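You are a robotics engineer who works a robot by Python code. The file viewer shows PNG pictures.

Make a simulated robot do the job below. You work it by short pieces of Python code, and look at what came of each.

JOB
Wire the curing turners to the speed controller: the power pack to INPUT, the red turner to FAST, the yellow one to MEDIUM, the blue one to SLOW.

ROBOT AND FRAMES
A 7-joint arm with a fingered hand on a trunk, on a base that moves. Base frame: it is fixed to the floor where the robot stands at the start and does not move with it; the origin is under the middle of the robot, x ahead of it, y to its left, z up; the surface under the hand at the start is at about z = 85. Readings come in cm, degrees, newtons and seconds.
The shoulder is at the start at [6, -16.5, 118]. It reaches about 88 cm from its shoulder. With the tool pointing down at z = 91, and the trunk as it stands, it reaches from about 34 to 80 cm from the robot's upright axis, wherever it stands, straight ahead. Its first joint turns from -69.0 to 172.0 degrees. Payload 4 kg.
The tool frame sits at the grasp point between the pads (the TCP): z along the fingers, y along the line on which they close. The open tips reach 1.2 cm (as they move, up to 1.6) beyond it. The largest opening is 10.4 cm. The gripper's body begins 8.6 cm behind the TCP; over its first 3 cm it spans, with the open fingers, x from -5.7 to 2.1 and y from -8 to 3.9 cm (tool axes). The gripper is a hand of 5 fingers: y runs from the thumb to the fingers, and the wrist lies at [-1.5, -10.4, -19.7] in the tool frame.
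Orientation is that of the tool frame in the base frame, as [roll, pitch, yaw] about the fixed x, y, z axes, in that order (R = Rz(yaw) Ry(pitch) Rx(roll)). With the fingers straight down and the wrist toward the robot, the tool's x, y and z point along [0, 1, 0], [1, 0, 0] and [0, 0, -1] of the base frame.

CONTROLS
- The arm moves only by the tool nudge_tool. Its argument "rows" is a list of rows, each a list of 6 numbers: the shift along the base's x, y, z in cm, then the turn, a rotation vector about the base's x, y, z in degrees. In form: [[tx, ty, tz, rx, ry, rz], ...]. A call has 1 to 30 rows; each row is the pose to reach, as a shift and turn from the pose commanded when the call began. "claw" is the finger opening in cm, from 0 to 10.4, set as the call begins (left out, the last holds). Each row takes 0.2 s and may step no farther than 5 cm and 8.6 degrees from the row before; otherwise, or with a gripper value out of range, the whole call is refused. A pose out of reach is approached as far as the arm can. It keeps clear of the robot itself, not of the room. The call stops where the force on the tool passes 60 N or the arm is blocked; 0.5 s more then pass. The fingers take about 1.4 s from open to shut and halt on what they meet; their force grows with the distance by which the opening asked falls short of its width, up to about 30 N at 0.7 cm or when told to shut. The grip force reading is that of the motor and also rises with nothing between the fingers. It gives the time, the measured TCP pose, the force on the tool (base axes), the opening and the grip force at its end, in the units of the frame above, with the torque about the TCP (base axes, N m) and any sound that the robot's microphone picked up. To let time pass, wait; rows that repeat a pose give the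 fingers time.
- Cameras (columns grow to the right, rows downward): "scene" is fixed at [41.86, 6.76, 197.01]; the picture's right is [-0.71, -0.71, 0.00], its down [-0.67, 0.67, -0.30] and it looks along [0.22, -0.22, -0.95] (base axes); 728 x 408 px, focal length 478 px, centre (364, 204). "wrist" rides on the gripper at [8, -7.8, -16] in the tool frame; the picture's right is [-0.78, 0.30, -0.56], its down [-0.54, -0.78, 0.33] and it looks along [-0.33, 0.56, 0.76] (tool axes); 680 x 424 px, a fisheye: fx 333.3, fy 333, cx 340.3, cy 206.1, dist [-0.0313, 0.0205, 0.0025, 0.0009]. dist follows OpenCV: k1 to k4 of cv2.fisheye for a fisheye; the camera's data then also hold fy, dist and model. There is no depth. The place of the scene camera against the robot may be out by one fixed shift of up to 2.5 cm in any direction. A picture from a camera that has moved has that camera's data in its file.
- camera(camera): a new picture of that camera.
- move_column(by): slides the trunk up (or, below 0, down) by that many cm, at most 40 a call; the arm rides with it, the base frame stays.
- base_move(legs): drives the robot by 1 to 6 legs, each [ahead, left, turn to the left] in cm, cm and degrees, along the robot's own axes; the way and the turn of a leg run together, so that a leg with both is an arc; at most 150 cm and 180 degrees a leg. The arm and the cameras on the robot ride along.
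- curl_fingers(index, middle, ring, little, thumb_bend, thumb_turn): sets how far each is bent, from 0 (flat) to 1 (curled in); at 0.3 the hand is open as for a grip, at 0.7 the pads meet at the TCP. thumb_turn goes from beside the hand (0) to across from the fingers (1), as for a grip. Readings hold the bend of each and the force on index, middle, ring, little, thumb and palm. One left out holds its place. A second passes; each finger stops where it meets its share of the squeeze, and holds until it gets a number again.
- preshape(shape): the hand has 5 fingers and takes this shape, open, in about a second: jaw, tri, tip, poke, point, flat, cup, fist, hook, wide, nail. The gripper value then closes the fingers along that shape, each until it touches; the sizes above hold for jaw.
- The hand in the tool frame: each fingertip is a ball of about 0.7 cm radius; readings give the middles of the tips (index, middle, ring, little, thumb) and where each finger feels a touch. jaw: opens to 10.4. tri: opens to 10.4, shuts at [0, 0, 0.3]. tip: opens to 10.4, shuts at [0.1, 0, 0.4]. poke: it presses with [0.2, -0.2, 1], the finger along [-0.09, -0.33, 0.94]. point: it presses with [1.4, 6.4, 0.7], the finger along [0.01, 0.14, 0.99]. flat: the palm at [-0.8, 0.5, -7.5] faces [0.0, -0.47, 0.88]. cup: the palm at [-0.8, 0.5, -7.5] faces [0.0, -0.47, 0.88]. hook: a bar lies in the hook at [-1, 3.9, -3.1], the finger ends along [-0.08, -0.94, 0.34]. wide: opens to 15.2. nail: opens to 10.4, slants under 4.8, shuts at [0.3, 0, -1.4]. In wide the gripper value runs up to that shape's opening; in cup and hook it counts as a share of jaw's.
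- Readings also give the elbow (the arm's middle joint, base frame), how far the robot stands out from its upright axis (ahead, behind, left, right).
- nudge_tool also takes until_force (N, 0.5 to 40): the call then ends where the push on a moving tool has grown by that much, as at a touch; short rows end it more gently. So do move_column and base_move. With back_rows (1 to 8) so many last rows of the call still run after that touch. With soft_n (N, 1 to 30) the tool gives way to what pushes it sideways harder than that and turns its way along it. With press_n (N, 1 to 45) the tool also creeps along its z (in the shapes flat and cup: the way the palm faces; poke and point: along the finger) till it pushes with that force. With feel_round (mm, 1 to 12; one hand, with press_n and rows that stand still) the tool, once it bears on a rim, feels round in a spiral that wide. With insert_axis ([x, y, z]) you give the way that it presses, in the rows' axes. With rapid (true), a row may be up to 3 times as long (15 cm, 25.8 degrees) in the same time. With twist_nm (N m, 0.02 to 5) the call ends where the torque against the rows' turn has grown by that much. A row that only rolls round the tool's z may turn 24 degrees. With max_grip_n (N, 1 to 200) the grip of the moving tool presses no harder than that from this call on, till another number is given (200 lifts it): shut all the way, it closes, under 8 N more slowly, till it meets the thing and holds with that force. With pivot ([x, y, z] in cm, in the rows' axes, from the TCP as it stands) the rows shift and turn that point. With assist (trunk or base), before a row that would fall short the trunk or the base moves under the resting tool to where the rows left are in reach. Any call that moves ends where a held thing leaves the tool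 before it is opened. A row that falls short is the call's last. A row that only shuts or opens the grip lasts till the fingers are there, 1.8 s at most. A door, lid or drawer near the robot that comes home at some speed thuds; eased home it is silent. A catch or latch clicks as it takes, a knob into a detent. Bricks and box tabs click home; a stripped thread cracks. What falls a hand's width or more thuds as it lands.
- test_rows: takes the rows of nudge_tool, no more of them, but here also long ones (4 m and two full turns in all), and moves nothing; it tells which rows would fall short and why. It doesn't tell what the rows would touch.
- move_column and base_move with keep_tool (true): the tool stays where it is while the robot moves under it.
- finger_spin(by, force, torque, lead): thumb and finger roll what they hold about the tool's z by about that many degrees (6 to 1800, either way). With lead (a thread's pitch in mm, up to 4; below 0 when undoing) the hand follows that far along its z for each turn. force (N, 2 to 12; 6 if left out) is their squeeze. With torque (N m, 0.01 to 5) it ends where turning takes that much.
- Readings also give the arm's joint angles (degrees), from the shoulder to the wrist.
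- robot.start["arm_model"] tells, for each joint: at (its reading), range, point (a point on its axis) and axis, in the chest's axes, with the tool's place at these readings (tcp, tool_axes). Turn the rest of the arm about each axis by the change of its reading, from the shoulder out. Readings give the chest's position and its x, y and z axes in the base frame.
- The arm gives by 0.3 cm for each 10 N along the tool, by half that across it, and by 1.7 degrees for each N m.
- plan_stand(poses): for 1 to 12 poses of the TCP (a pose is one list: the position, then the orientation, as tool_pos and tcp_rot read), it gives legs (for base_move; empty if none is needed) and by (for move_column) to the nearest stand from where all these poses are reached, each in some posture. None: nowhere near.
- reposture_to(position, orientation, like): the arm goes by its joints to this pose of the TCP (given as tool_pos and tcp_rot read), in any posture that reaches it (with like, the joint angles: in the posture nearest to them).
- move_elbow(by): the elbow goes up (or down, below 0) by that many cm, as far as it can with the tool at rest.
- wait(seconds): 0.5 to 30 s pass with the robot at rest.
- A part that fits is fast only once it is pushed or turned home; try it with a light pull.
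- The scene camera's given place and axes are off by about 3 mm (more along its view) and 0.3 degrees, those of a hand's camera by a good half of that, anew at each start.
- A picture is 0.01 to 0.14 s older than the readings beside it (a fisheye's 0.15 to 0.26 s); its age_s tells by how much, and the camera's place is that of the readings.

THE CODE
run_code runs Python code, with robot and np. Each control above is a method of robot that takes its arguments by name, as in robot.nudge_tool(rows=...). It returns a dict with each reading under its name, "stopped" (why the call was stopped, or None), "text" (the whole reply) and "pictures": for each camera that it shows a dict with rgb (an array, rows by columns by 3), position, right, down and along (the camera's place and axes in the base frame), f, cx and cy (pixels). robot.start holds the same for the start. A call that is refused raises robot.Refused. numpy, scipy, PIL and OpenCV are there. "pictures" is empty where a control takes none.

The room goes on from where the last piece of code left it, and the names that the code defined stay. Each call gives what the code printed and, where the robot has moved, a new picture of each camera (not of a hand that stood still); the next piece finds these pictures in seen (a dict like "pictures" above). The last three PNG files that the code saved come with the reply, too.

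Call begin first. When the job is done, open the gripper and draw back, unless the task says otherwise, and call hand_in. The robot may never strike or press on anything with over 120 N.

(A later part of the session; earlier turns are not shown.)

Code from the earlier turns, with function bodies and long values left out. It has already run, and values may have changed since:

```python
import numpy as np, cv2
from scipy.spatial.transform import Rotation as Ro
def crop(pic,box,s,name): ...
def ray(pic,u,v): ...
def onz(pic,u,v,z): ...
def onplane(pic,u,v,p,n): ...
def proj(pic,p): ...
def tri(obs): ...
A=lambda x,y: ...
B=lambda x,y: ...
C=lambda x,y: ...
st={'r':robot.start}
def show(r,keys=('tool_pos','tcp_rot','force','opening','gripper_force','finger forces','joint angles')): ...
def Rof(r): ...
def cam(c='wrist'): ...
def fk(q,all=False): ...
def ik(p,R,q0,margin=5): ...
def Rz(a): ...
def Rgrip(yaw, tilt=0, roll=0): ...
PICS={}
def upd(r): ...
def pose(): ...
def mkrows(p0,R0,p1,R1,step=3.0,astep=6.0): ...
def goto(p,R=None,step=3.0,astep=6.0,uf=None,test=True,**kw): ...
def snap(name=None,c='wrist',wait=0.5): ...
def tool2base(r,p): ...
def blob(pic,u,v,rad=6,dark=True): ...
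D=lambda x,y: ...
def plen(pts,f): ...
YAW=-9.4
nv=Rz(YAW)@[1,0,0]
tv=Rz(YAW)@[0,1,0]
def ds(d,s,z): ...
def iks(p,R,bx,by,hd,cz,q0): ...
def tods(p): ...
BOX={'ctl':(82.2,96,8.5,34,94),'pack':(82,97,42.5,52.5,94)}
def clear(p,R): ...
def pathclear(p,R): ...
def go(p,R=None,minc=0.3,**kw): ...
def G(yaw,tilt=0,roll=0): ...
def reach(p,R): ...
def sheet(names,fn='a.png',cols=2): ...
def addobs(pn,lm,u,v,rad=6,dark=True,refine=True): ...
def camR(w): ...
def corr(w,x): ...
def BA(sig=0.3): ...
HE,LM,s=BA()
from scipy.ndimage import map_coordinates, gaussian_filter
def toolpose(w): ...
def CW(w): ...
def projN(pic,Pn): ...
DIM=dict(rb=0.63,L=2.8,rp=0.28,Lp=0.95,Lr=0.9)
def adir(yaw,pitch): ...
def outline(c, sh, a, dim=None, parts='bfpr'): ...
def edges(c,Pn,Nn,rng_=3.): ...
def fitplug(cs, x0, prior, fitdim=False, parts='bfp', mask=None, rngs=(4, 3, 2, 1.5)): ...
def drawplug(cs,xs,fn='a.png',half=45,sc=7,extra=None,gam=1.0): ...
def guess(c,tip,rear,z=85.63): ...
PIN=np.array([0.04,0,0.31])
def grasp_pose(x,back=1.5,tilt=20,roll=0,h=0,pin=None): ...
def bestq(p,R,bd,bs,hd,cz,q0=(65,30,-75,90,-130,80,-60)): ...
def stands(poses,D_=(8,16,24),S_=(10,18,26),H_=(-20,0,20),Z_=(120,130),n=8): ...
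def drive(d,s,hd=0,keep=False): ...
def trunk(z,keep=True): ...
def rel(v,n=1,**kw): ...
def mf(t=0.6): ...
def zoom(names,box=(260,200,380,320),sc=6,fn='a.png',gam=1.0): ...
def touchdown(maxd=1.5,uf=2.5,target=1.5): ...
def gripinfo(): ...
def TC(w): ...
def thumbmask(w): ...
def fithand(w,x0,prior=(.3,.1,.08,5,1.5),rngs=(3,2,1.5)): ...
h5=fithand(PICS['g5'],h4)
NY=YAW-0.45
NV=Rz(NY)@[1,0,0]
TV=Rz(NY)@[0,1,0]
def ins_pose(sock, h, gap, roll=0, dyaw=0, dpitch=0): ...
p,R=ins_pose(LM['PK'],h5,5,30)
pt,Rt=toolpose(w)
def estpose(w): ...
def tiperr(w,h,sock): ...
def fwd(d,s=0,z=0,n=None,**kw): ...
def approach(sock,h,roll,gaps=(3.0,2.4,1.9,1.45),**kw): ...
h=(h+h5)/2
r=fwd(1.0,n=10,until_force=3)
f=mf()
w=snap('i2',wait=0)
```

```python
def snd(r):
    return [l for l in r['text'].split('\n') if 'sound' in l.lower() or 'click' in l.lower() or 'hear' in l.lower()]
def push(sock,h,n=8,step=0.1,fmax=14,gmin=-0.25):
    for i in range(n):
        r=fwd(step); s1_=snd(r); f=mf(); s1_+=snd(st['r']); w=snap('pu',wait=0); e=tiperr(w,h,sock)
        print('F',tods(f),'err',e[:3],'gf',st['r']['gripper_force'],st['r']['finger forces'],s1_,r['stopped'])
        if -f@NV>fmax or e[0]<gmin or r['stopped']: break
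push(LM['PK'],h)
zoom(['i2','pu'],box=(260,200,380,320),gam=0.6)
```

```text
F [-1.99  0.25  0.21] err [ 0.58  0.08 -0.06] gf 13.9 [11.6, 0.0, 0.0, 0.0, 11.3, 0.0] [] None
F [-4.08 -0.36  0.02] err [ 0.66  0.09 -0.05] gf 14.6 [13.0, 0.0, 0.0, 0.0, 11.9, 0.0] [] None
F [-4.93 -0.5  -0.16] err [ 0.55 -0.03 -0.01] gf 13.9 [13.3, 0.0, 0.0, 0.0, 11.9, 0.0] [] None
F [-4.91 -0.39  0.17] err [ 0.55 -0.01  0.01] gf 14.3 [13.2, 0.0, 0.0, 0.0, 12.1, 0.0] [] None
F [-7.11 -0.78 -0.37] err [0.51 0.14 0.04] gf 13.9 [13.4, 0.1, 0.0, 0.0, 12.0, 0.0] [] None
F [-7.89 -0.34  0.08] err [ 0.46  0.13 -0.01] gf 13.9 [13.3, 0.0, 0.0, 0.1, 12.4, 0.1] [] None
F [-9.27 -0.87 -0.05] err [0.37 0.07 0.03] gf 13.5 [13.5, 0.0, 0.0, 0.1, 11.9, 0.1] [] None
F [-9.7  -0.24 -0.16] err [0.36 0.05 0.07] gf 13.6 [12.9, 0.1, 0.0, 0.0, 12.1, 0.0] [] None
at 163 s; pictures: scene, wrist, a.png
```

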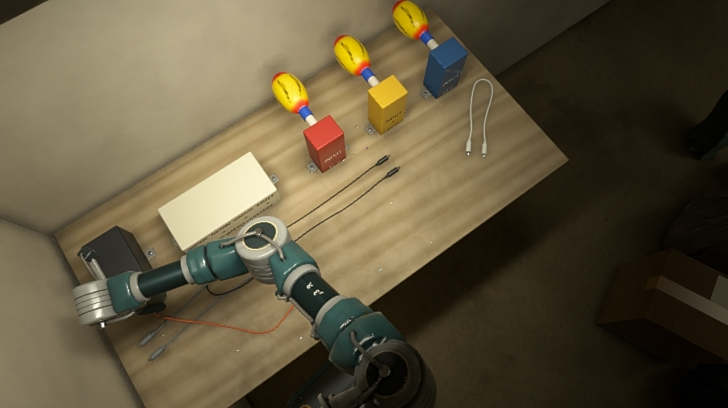

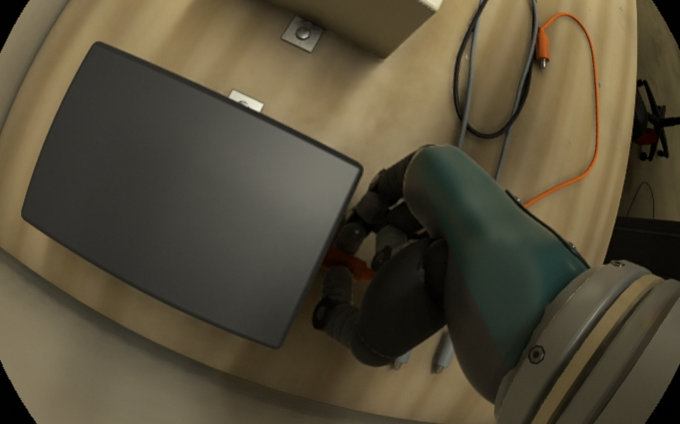

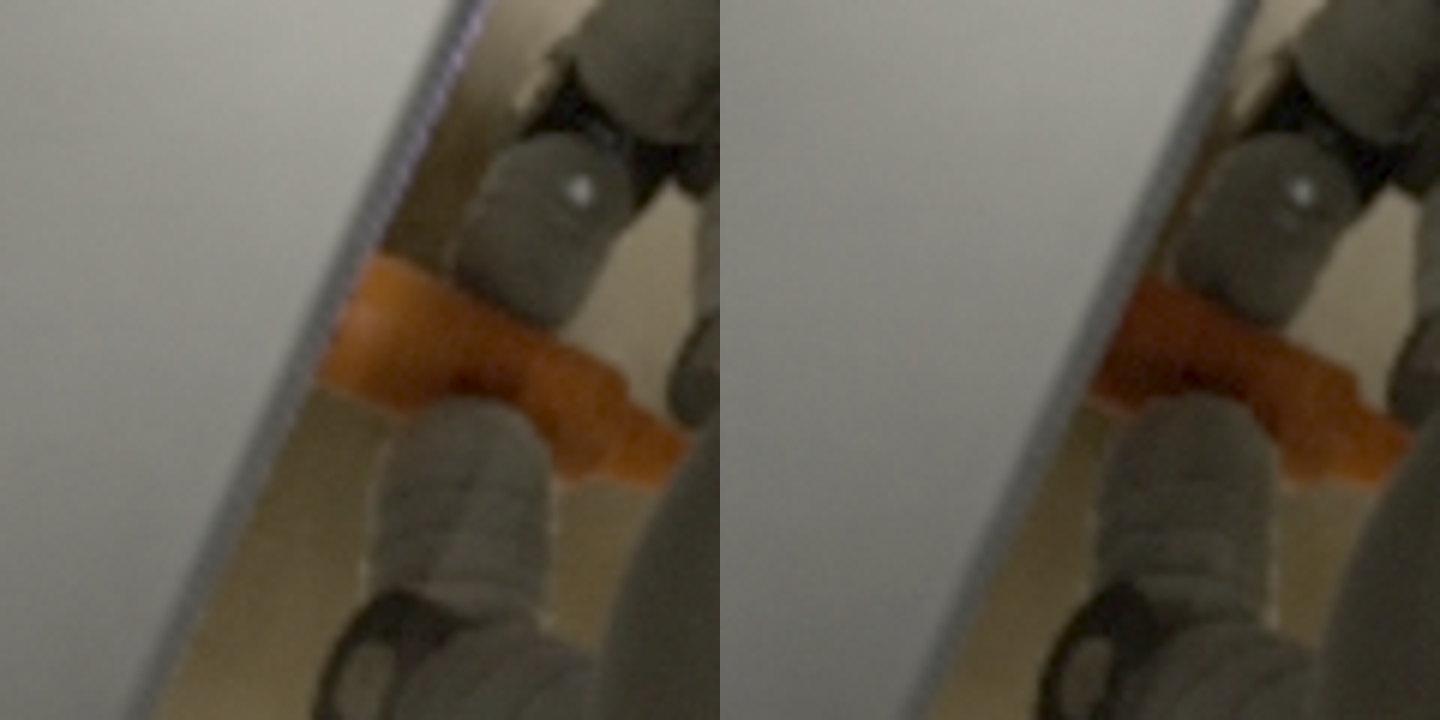

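```python
r=rel([0,0,0],2,claw=0,max_grip_n=20); gripinfo()
push(LM['PK'],h,n=8,fmax=17)
zoom(['i2','pu'],box=(260,200,380,320),gam=0.6)
```

```text
open 0.62 gf 20.3 ff [16.4, 0.1, 0.1, 0.0, 16.0, 0.0] tips [0.35, 0.88, -1.41] [0.24, -1.19, -1.53] touch [[0.24, 0.44, -1.32], None, None, None, [0.31, -0.8, -1.56]] stopped None
F [-10.75  -0.25   0.  ] err [ 0.24  0.11 -0.05] gf 19.8 [18.0, 0.0, 0.0, 0.0, 17.0, 0.0] [] None
F [-8.72 -0.    0.44] err [0.03 0.06 0.06] gf 20.3 [18.0, 0.0, 0.0, 0.0, 17.6, 0.0] [] None
F [-9.19 -0.07  0.71] err [-0.06  0.09 -0.06] gf 19.9 [18.0, 0.0, 0.0, 0.0, 17.7, 0.0] ['heard: snap'] None
F [-8.87  0.24  0.49] err [-0.07  0.08 -0.03] gf 20.2 [17.8, 0.0, 0.0, 0.0, 17.7, 0.1] [] None
F [-11.56  -0.28   1.36] err [-0.11  0.05 -0.04] gf 20.0 [17.9, 0.0, 0.1, 0.0, 18.0, 0.1] [] None
F [-12.72  -1.     1.53] err [-0.11  0.04 -0.03] gf 20.4 [18.3, 0.0, 0.0, 0.1, 17.8, 0.0] [] None
F [-15.02  -1.51   2.26] err [-0.16  0.08  0.06] gf 20.2 [18.6, 0.0, 0.0, 0.0, 17.6, 0.1] [] None
F [-16.15  -1.32   1.72] err [-0.19  0.07  0.08] gf 20.0 [18.3, 0.1, 0.0, 0.0, 17.8, 0.0] [] None
at 172 s; pictures: scene, wrist, a.png
```

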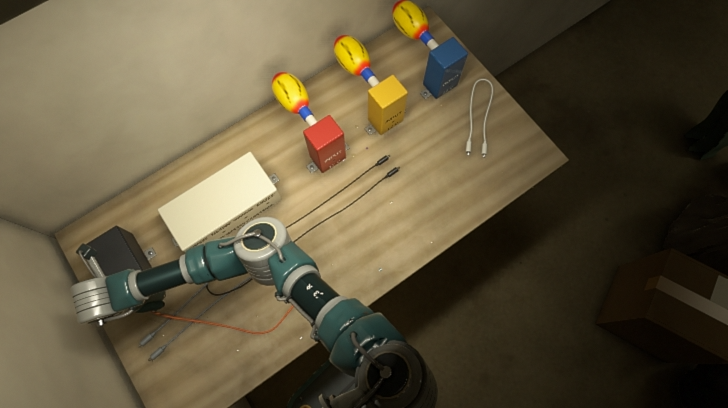

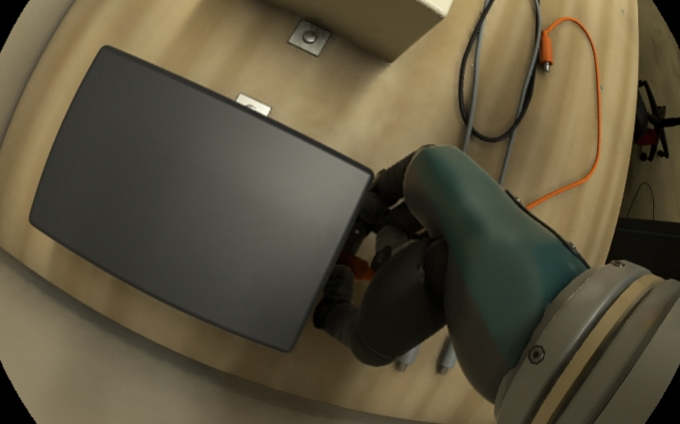

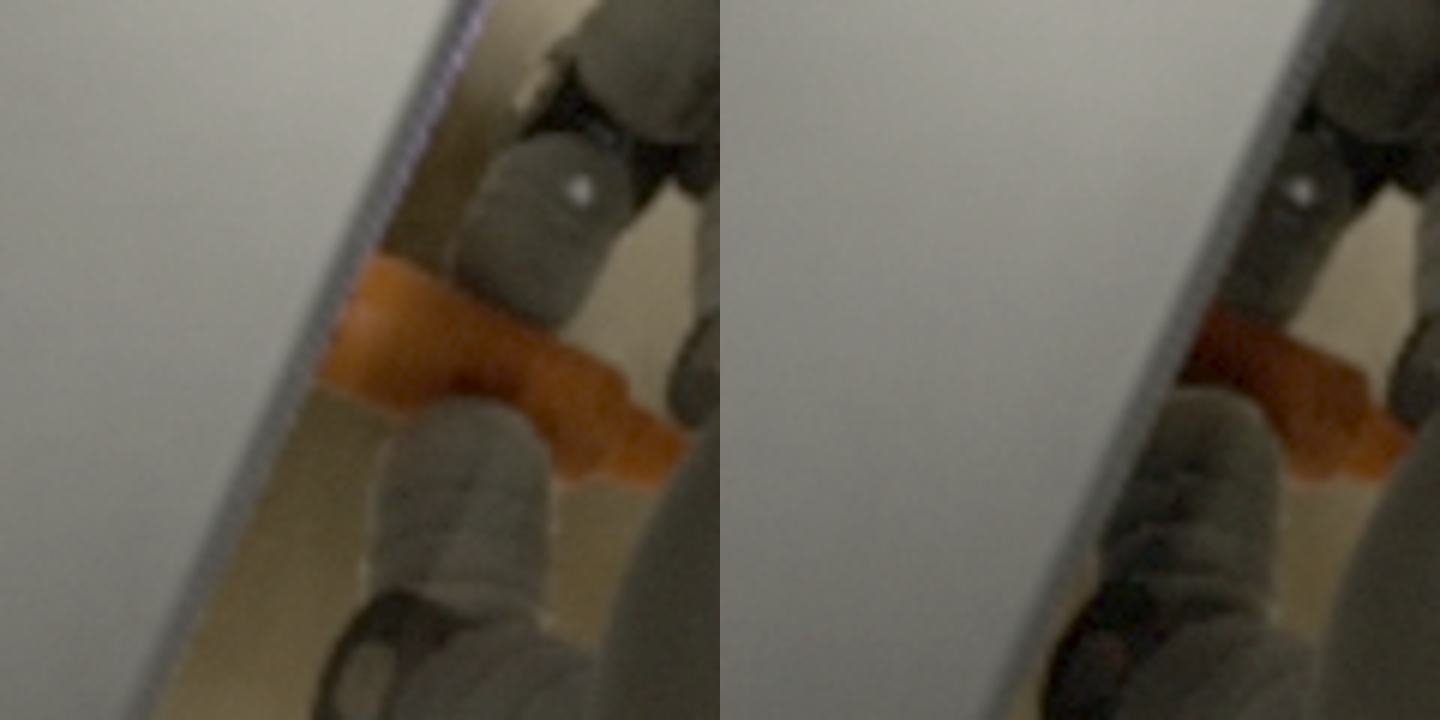

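```python
def unload(sock,h,pull=1.5):
    for i in range(14):
        f=mf(); fn=-f@NV
        if fn<-pull+0.7: break
        r=fwd(-min(0.5,max(0.08,(fn+pull)/22))); 
        if snd(r): print(snd(r))
    w=snap('pu',wait=0); print('unloaded F',tods(f),tiperr(w,h,sock)[:3])
unload(LM['PK'],h)
r=rel([0,0,0],4,claw=2.4); print(snd(r),r['force'])
p0,R0=pose(); r=rel(-R0[:,2]*3-NV*1.0,4); show(r)
r=fwd(-4,-2,2)
r=go(ds(74,40,93),G(45,20,0)); w=snap('v1')
crop(w,(100,80,380,300),4,'a.png')
```

```text
unloaded F [2.18 0.42 1.39] [0.01 0.02 0.  ]
[] [0.5, 0.0, -0.3]
stopped: None | tool_pos=[85.46, 30.89, 90.31] tcp_rot=[-149.5, -6.6, -17.8] force=[-0.4, -1.0, 0.6] opening=2.44 gripper_force=0.0 finger forces=[0.0, 0.0, 0.1, 0.0, 0.1, 0.1] joint angles=[66.1, 6.3, -80.6, 78.6, -121.7, 97.4, -3.7]
at 183 s; pictures: scene, wrist, a.png
```

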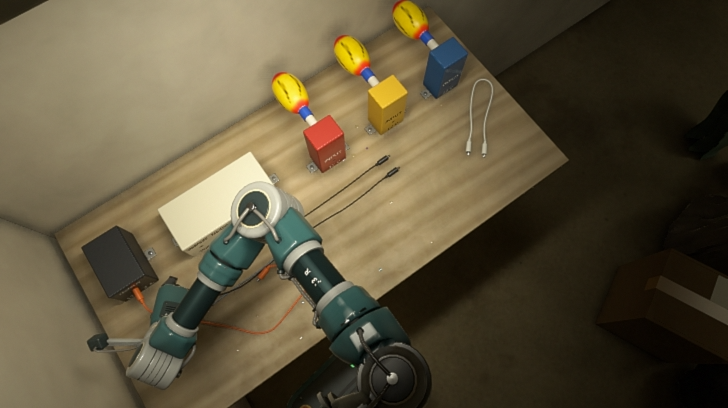

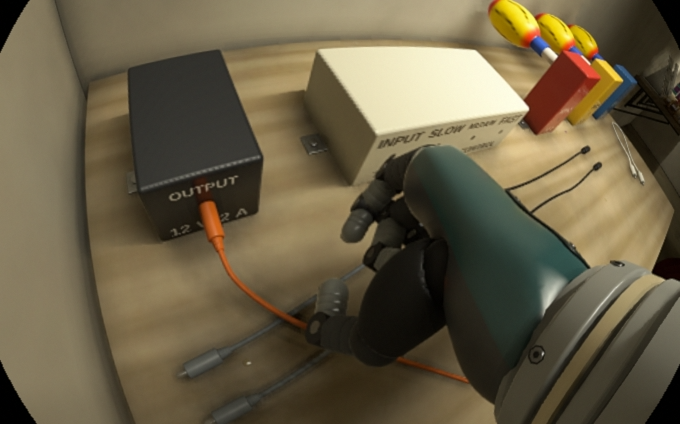

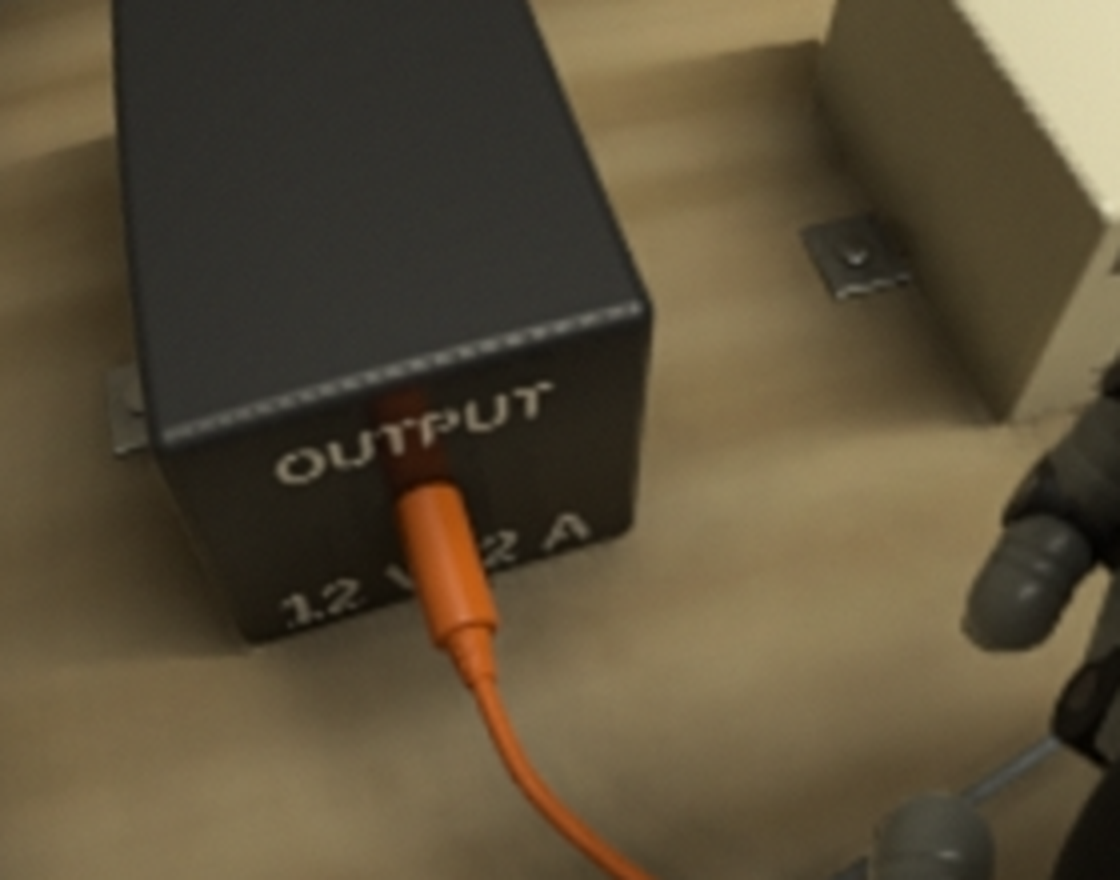

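```python
print(tods(onz(CW(PICS['pu']),546,50,85.64)))
r=go(ds(71,24,96),G(50,10,10))
drive(16,24,-8,keep=True); trunk(122)
r=go(ds(68,14,90),G(90,10,0)); show(r)
w=snap('v2'); crop(w,(150,100,420,340),4,'a.png')
```

```text
[69.29 20.27 85.64]
drive None [15.65 24.3   0.  ] -7.9 [60.3, 24.0, 24.0, 30.1]
trunk None [20.18, 21.1, 122.34]
stopped: None | tool_pos=[69.36, 2.55, 90.05] tcp_rot=[179.7, -10.1, 80.6] force=[0.4, -1.0, -0.5] opening=2.44 gripper_force=0.2 finger forces=[0.1, 0.0, 0.0, 0.0, 0.0, 0.1] joint angles=[88.4, 41.2, -111.9, 113.1, -140.3, 51.7, -90.1]
at 194 s; pictures: scene, wrist, a.png
```

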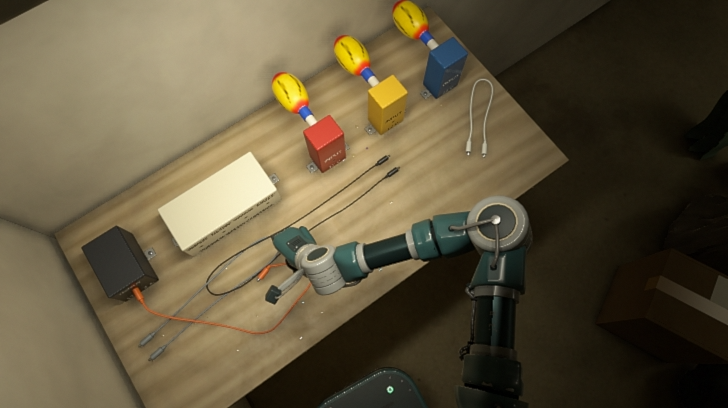

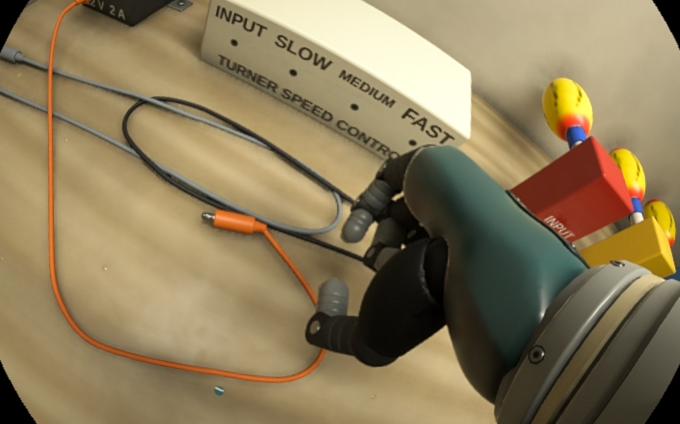

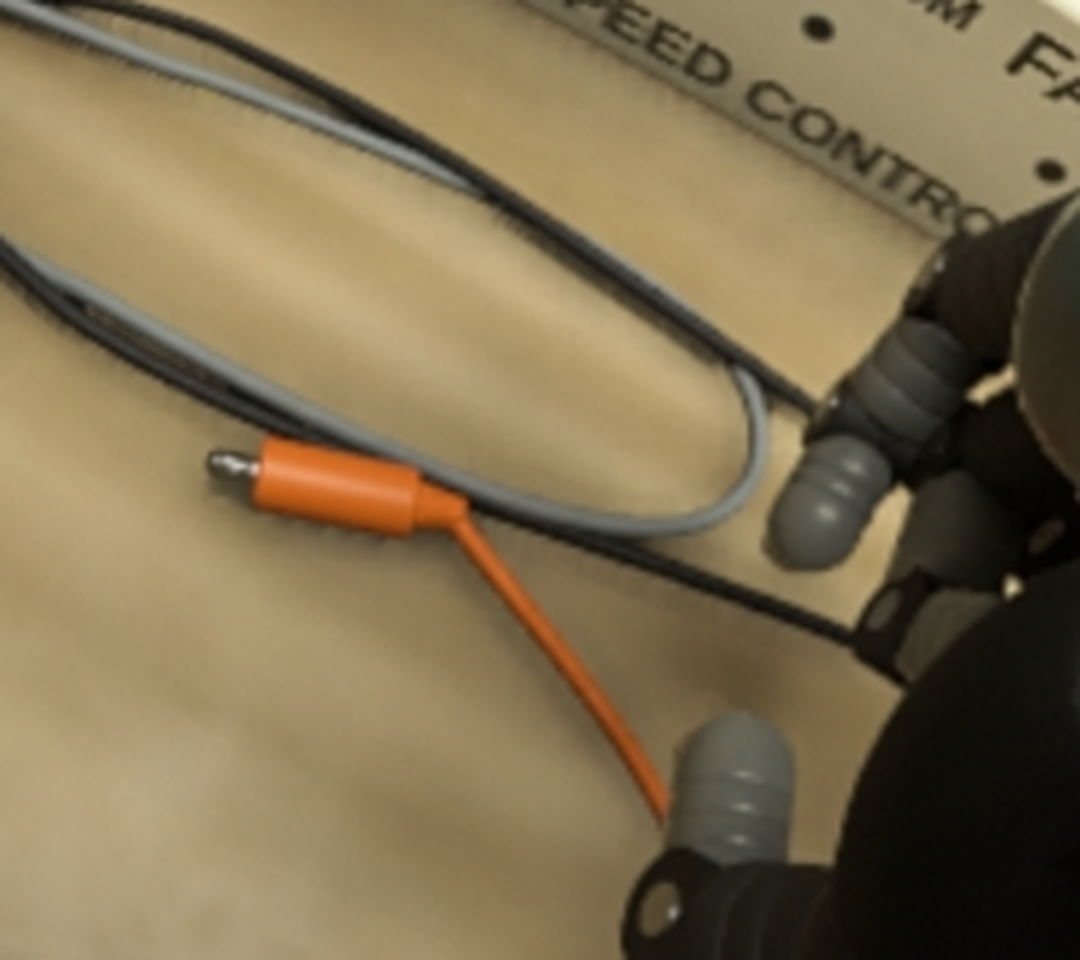

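```python
c=CW(PICS['v2']); Q=lambda x,y:(150+x/4-.5,100+y/4-.5)
x=guess(c,Q(206,462),Q(414,503)); x=fitplug([c],x,[1,1,.02,10,.5]); print(x,tods(x[:3]))
upd(robot.preshape(shape='tip')); rel([0,0,0],3,claw=3.0)
p,R=grasp_pose(x,h=3,tilt=10,roll=0,back=1.5); r=go(p,R,step=2)
yv=R[:,1]
p=p-0.2*yv; p[2]=86.85
r=go(p,R,step=0.4,uf=3); show(r); gripinfo()
r=rel(-yv*4.5,12,until_force=5); show(r); gripinfo()
r=rel(yv*0.8); r=rel([0,0,4],3)
w=snap('v3'); crop(w,(200,150,420,340),4,'a.png')
```

```text
[71.89 10.25 85.63 98.11  0.05] [69.25 21.85 85.63]
stopped: None | tool_pos=[71.8, 8.47, 86.75] tcp_rot=[180.0, -9.8, 98.4] force=[0.2, 0.1, 0.2] opening=3.08 gripper_force=0.1 finger forces=[0.0, 0.0, 0.0, 0.0, 0.0, 0.1] joint angles=[87.5, 31.4, -114.9, 102.8, -134.5, 38.1, -105.1]
open 3.08 gf 0.1 ff [0.0, 0.0, 0.0, 0.0, 0.0, 0.1] tips [-0.09, 2.22, 0.44] [-0.05, -2.24, 0.26] touch None stopped None
stopped: None | tool_pos=[67.44, 7.93, 86.79] tcp_rot=[179.8, -9.8, 98.3] force=[0.4, 0.1, 1.4] opening=2.98 gripper_force=0.1 finger forces=[0.4, 0.1, 0.0, 0.1, 0.0, 0.1] joint angles=[85.9, 37.2, -114.4, 112.2, -141.1, 42.1, -101.1]
open 2.98 gf 0.1 ff [0.4, 0.1, 0.0, 0.1, 0.0, 0.1] tips [0.02, 2.11, 0.32] [-0.05, -2.24, 0.26] touch [[-0.11, 1.59, 0.82], None, None, None, None] stopped None
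at 206 s; pictures: scene, wrist, a.png
```

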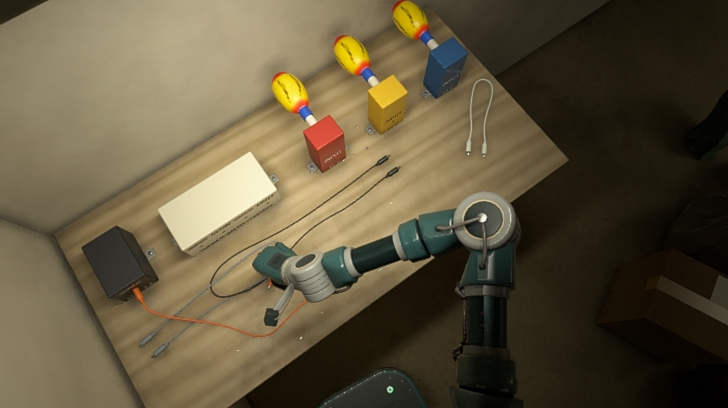

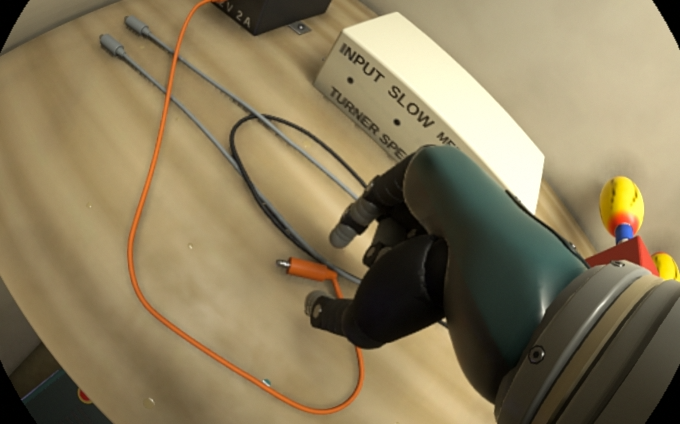

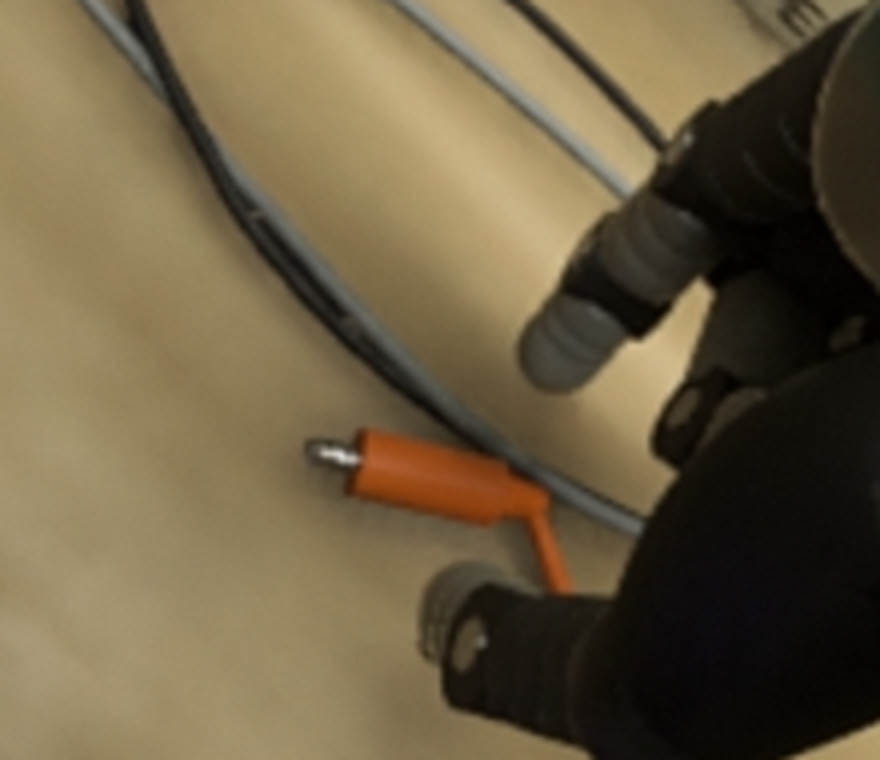

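```python
c=CW(PICS['v3']); Q=lambda x,y:(200+x/4-.5,150+y/4-.5)
x=guess(c,Q(305,450),Q(500,495)); x=fitplug([c],x,[1,1,.02,10,.5]); print(x,tods(x[:3]))
for q in [(205,180),(290,290),(370,360),(470,435),(600,510)]: print(tods(onz(c,*Q(*q),85.2)))
rel([0,0,0],3,claw=0.3)
R=G(100,10,0); tip=x[:3]+adir(x[3],0)*2.3+0.5*nv; p=tip-R@PIN; p[2]=88.5
go(p,R,step=1.5); p[2]=86.42; r=go(p,R,step=0.3,uf=3); show(r)
r=rel(nv*5.0-tv*0.5,12,until_force=5); show(r); gripinfo()
r=rel(-nv*0.5); r=rel([0,0,4],3)
r=rel(-nv*4-tv*4,3,claw=2.4)
w=snap('v4'); crop(w,(200,150,420,340),4,'a.png')
```

```text
[ 69.1    9.9   85.63 111.92  -0.1 ] [66.55 21.05 85.63]
[68.8  26.83 85.2 ]
[68.38 24.13 85.2 ]
[68.48 22.12 85.2 ]
[68.77 19.76 85.2 ]
[69.49 16.86 85.2 ]
stopped: None | tool_pos=[68.67, 11.95, 86.38] tcp_rot=[179.9, -9.9, 90.4] force=[0.5, 0.2, 0.5] opening=0.18 gripper_force=0.1 finger forces=[0.0, 0.0, 0.1, 0.0, 0.0, 0.1] joint angles=[84.5, 29.5, -112.2, 111.1, -144.3, 52.0, -88.5]
stopped: None | tool_pos=[73.62, 10.57, 86.38] tcp_rot=[179.9, -9.9, 90.4] force=[0.1, -0.9, 0.4] opening=0.42 gripper_force=0.1 finger forces=[0.0, 0.1, 0.0, 0.1, 0.1, 0.0] joint angles=[85.8, 26.8, -112.1, 100.9, -137.5, 45.8, -95.5]
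open 0.42 gf 0.1 ff [0.0, 0.1, 0.0, 0.1, 0.1, 0.0] tips [0.1, 0.84, 0.41] [0.03, -1.12, 0.26] touch None stopped None
at 217 s; pictures: scene, wrist, a.png
```

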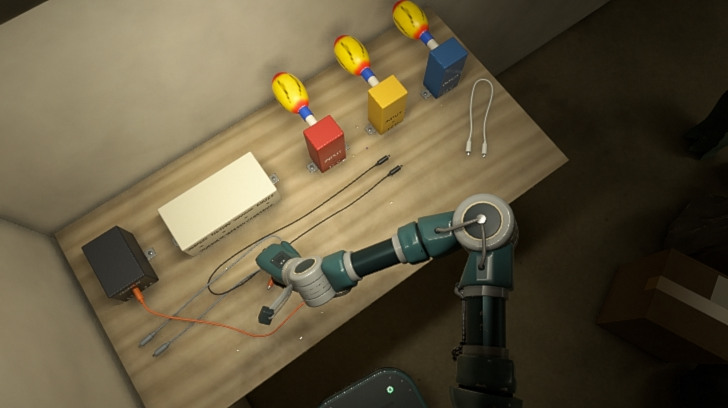

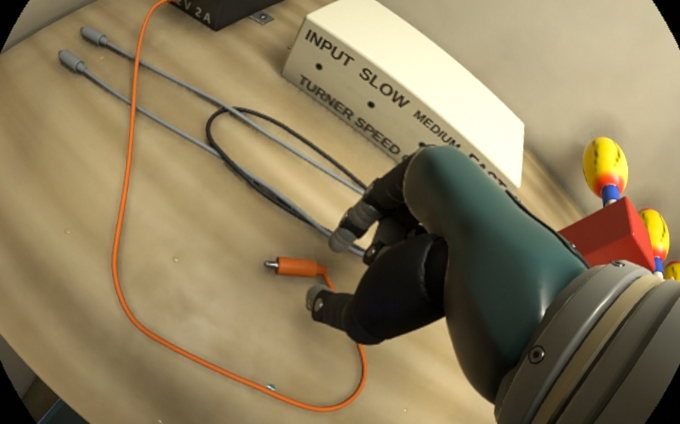

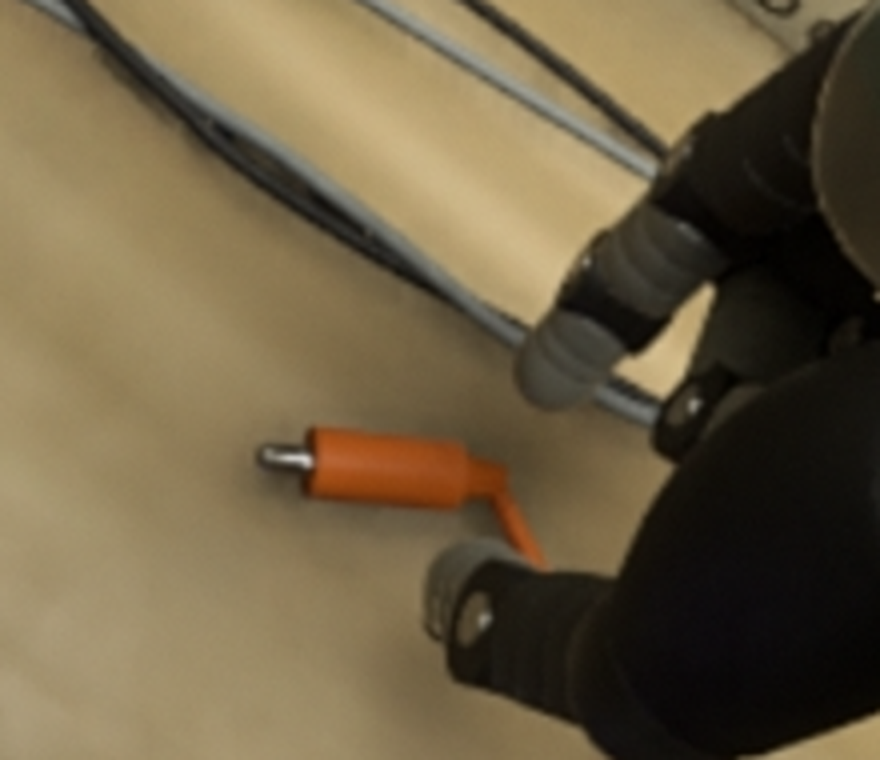

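```python
PINN=np.array([0.28,-0.05,-1.44])
def hover(x,tilt=14,back=1.65,h=1.7,claw=2.3,shape=True):
    if shape and st['r']['shape']!='nail':
        upd(robot.preshape(shape='nail'))
    rel([0,0,0],2,claw=claw)
    p,R=grasp_pose(x,h=h+2.5,tilt=tilt,pin=PINN,back=back); go(p,R,step=2,minc=-0.5)
    p,R=grasp_pose(x,h=h,tilt=tilt,pin=PINN,back=back); r=goto(p,R,step=1); show(r)
    w=snap('g1'); c=CW(w)
    tm=thumbmask(w)
    x2=fitplug([c],np.r_[x[:2],85.64,x[3],0],[.5,.5,.02,6,.5],rngs=(4,3,2,1.5),mask=tm); print(x2)
    drawplug([c],x2,half=55,sc=7,gam=0.7)
    return x2
c=CW(PICS['v4'])
x=guess(c,Q(257,455),Q(468,478)); x=fitplug([c],x,[1,1,.02,10,.5]); print(x,tods(x[:3]))
x=hover(x)
```

```text
[ 69.09   9.55  85.63 112.24   0.04] [66.6  20.71 85.63]
stopped: None | tool_pos=[69.82, 7.95, 85.74] tcp_rot=[-180.0, -14.1, 112.5] force=[-0.5, -0.4, 0.1] opening=2.35 gripper_force=0.0 finger forces=[0.0, 0.1, 0.0, 0.0, 0.0, 0.1] joint angles=[94.7, 32.7, -124.7, 101.4, -112.6, 20.2, -130.3]
[ 69.14   9.55  85.64 112.86   0.03]
crop origin 264 211 scale 7
at 224 s; pictures: scene, wrist, a.png
```

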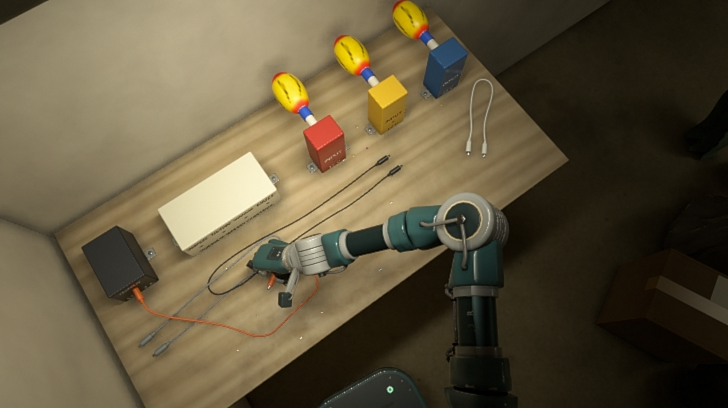

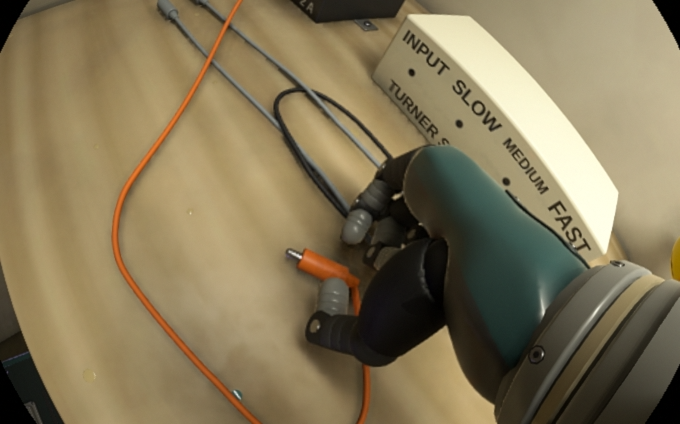

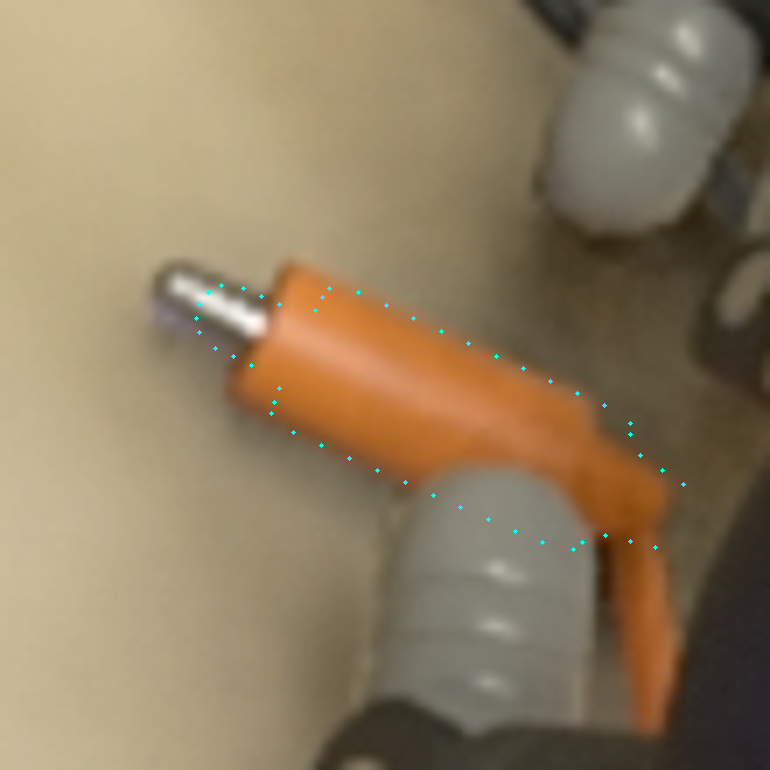

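```python
def escore(c,x,im,mask=None):
    Pn,Nn,lab=outline(c,x[:3],adir(*x[3:5]),None,'bfp'); uv=projN(c,Pn); n2=projN(c,Pn+0.01*Nn)-uv; n2/=np.linalg.norm(n2,axis=1)[:,None]
    v=[np.stack([map_coordinates(im[...,k],[(uv+t*n2)[:,1],(uv+t*n2)[:,0]],order=1,mode='nearest') for k in range(3)],-1) for t in(-1.2,1.2)]
    g=np.sqrt(np.linalg.norm(v[0]-v[1],axis=1)); wt=np.array([{'b':1,'f':1.5,'e':1.5,'t':1.5,'p':.7}[l] for l in lab])
    if mask is not None: wt=wt*mask(c,Pn,uv)
    return (g*wt).sum()/wt.sum()
def coarse(c,x,mask=None,ra=0.6,rl=0.35,ry=6):
    im=gaussian_filter(c['rgb'].astype(float),(0.7,0.7,0)); a=adir(*x[3:5]); l=adir(x[3]+90,0); best=(-1,None)
    for da in np.arange(-ra,ra+.01,0.08):
        for dl in np.arange(-rl,rl+.01,0.07):
            for dy in ((-ry,0,ry) if ry else (0,)):
                y=x.copy(); y[3]+=dy; y[:3]=x[:3]+(da-1.3)*a+dl*l+1.3*adir(*y[3:5])
                s=escore(c,y,im,mask)
                if s>best[0]: best=(s,y)
    return best[1]
def fittable(w,x,hand=True,**k):
    c=CW(w); tm=thumbmask(w) if hand else None
    y=coarse(c,np.r_[x[:2],85.64,x[3],0],tm,**k)
    return fitplug([c],y,[.3,.3,.02,6,.5],rngs=(2,1.5,1.2),mask=tm)
def hover(x,tilt=14,back=1.65,h=1.7,claw=2.3):
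    if st['r']['shape']!='nail': upd(robot.preshape(shape='nail'))
    rel([0,0,0],2,claw=claw)
    p,R=grasp_pose(x,h=h+2.5,tilt=tilt,pin=PINN,back=back); go(p,R,step=2,minc=-0.5)
    p,R=grasp_pose(x,h=h,tilt=tilt,pin=PINN,back=back); r=goto(p,R,step=1); show(r)
    w=snap('g1'); x2=fittable(w,x); print(x2)
    drawplug([CW(w)],x2,half=55,sc=7,gam=0.7)
    return x2
def align(w,x,tilt=14,back=1.65,dz=-0.8,roll=0):
    # relative correction, measured in the same picture so that pose noise cancels
    pt,Rt=toolpose(w); p,R=grasp_pose(x,h=0,tilt=tilt,pin=PINN,back=back,roll=roll)
    v=p-pt; v[2]=dz; rv=Ro.from_matrix(R@Rt.T).as_rotvec(degrees=True); print('align',v,rv)
    return rel(np.r_[v,rv],max(2,int(np.linalg.norm(rv)/3)+1))
def pinch():
    touchdown(target=2.5); snap('g2',wait=0)
    r=rel([0,0,0],4,claw=0,max_grip_n=6,press_n=3); gripinfo()
    r=rel([0,0,0],3,claw=0,max_grip_n=14); snap('g4'); gripinfo()
x=fittable(PICS['g1'],x); print(x); drawplug([CW(PICS['g1'])],x,'b.png',half=55,sc=7,gam=0.7)
align(PICS['g1'],x); pinch()
zoom(['g2','g4'],box=(270,190,390,310),sc=6,gam=0.7)
```

```text
[ 69.     9.95  85.64 112.02   0.07]
crop origin 257 208 scale 7
align [-0.23  0.28 -0.8 ] [-0.06 -0.02 -0.54]
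touchdown [0.85 0.43 2.58] [69.53, 8.46, 84.33] [0.5, 0.0, 0.0, 0.0, 1.2, 0.0] [[-0.22, 1.39, -0.64], None, None, None, [-0.21, -2.2, -0.82]]
open 1.0 gf 5.7 ff [5.9, 0.0, 0.1, 0.0, 4.7, 0.0] tips [0.39, 1.02, -1.46] [0.4, -1.35, -1.5] touch [[0.25, 0.75, -1.25], None, None, None, [0.19, -0.8, -1.49]] stopped None
open 0.8 gf 9.9 ff [10.5, 0.0, 0.1, 0.0, 9.0, 0.0] tips [0.44, 1.0, -1.43] [0.4, -1.35, -1.5] touch [[0.3, 0.59, -1.23], None, None, None, [0.28, -0.73, -1.49]] stopped None
at 232 s; pictures: scene, wrist, b.png, a.png
```

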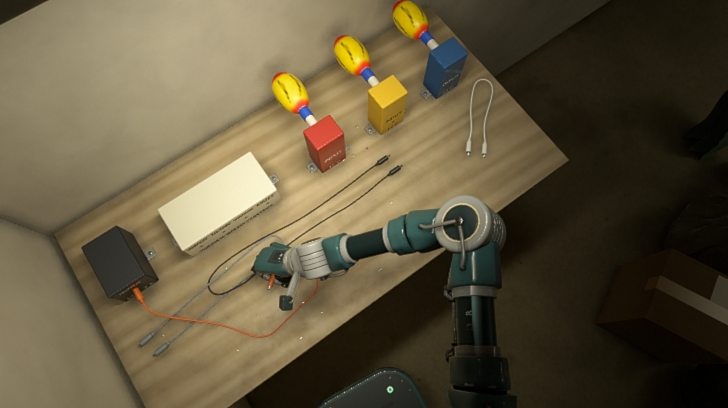

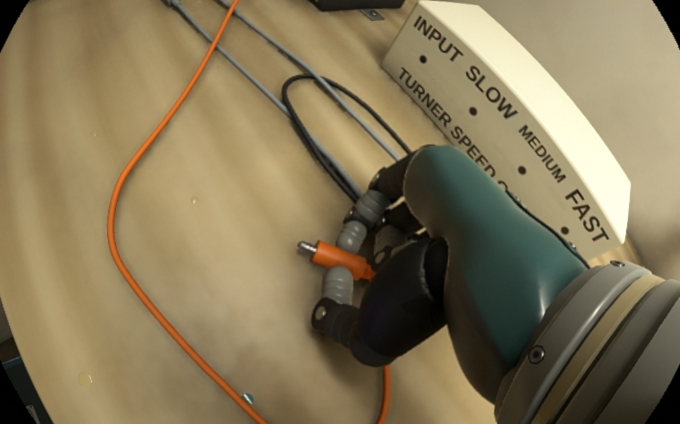

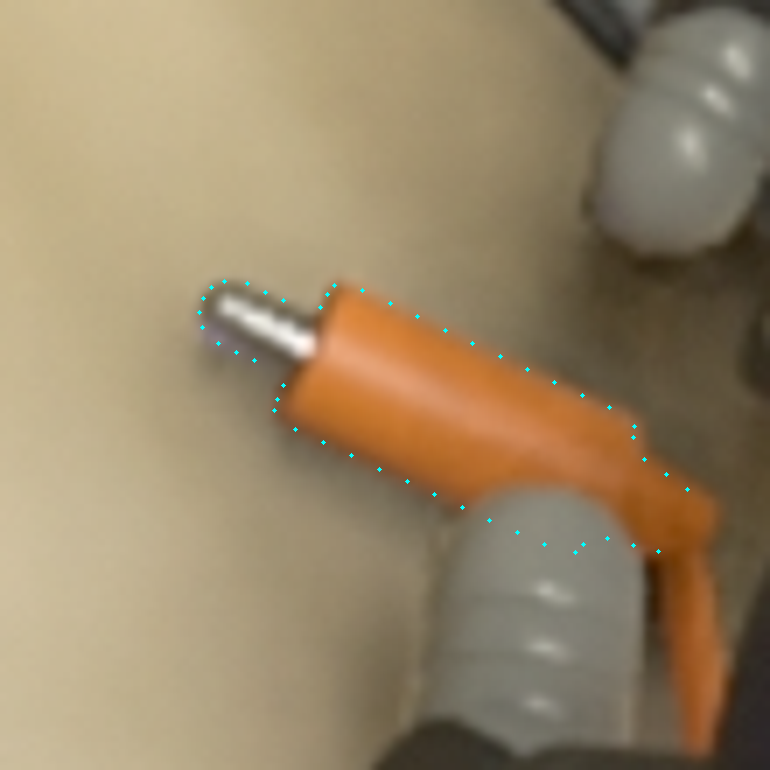

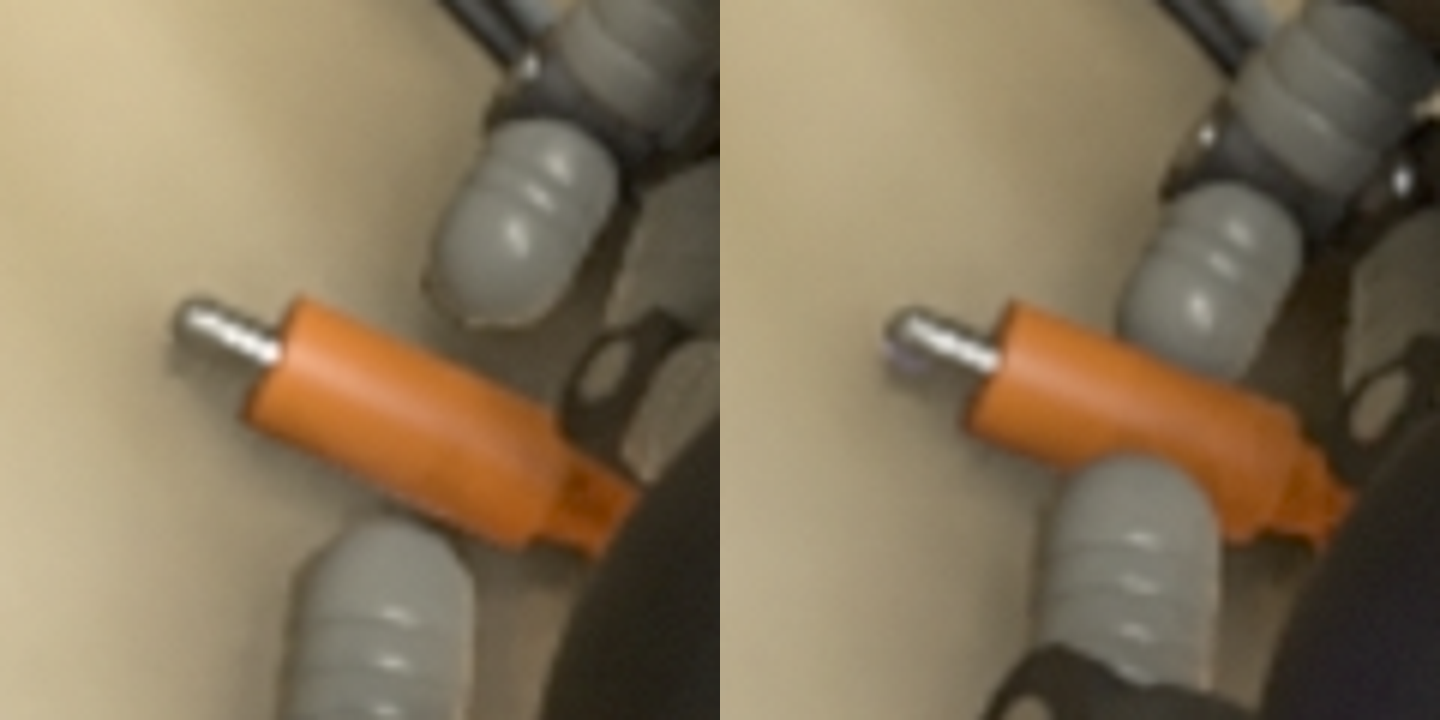

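```python
def fithand(w,x0,prior=(.3,.1,.08,5,1.5),rngs=(2,1.5,1.2),search=True):
    c=TC(w); tm=thumbmask(w)
    y=coarse(c,np.array(x0,float),tm,ra=0.32,rl=0.14,ry=4) if search else x0
    return fitplug([c],y,np.array(prior),mask=tm,rngs=rngs)
def liftfit(tilt=14,back=1.65):
    w=PICS['g4']; pt,Rt=estpose(w); ft=np.array(w['r']['fingertips']); m=(ft[0]+ft[4])/2
    pitch=np.degrees(np.arcsin(Rt[2,0]))
    h0=np.r_[np.array([m[0],m[1],-1.39])+back*adir(-3,pitch),-3,pitch]
    h4=fithand(w,h0); print('on table',h4,(pt+Rt@h4[:3])[2])
    rel([0,0,3.2],4); w5=snap('g5'); gripinfo(); h5=fithand(w5,h4,search=False); print('lifted',h5)
    drawplug([TC(w5)],h5,'b.png',half=45,sc=8,gam=0.7)
    return h5
h=liftfit()
r=go(ds(69,25,90),G(70,14,5),step=2,astep=4); gripinfo()
drive(24,25,0,keep=True); trunk(126)
r=go(ds(71,27,90),G(30,14,12),step=2,astep=4); gripinfo()
p,R=ins_pose(LM['IN'],h,5.5,15); r=go(p,R,step=2,astep=4); show(r); gripinfo()
w=snap('i1'); h2=fithand(w,h,search=False); print(h2)
pt,Rt=toolpose(w)
drawplug([TC(w)],h2,half=70,sc=6,gam=0.7)
```

```text
on table [ 1.91 -0.38 -1.08 -6.04 14.69] 85.72108970113514
open 0.7 gf 6.4 ff [5.5, 0.1, 0.0, 0.1, 5.6, 0.0] tips [0.36, 0.96, -1.25] [0.37, -1.35, -1.5] touch [[0.27, 0.53, -1.26], None, None, None, [0.36, -0.72, -1.37]] stopped None
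lifted [ 1.9  -0.27 -1.02 -2.44 13.68]
crop origin 282 211 scale 8
open 0.7 gf 6.7 ff [5.3, 0.1, 0.0, 0.0, 5.4, 0.1] tips [0.36, 0.96, -1.25] [0.37, -1.35, -1.5] touch [[0.32, 0.59, -1.3], None, None, None, [0.28, -0.65, -1.42]] stopped None
drive None [24.55 25.21  0.  ] 0.09999999999999964 [50.3, 24.0, 24.0, 40.6]
trunk None [28.39, 20.36, 125.67]
open 0.7 gf 6.3 ff [5.0, 0.0, 0.0, 0.0, 5.3, 0.0] tips [0.36, 0.96, -1.25] [0.37, -1.35, -1.5] touch [[0.32, 0.51, -1.27], None, None, None, [0.32, -0.72, -1.38]] stopped None
stopped: None | tool_pos=[78.97, 16.16, 87.4] tcp_rot=[-164.2, -12.6, -16.0] force=[0.0, 0.2, -0.9] opening=0.7 gripper_force=7.0 finger forces=[5.1, 0.1, 0.0, 0.0, 5.2, 0.0] joint angles=[68.5, 11.6, -92.9, 88.8, -124.9, 103.1, -2.7]
open 0.7 gf 7.0 ff [5.1, 0.1, 0.0, 0.0, 5.2, 0.0] tips [0.36, 0.96, -1.25] [0.37, -1.35, -1.5] touch [[0.3, 0.48, -1.23], None, None, None, [0.24, -0.7, -1.36]] stopped None
[ 1.89 -0.26 -0.99 -2.3  12.97]
crop origin 257 186 scale 6
at 247 s; pictures: scene, wrist, b.png, a.png
```

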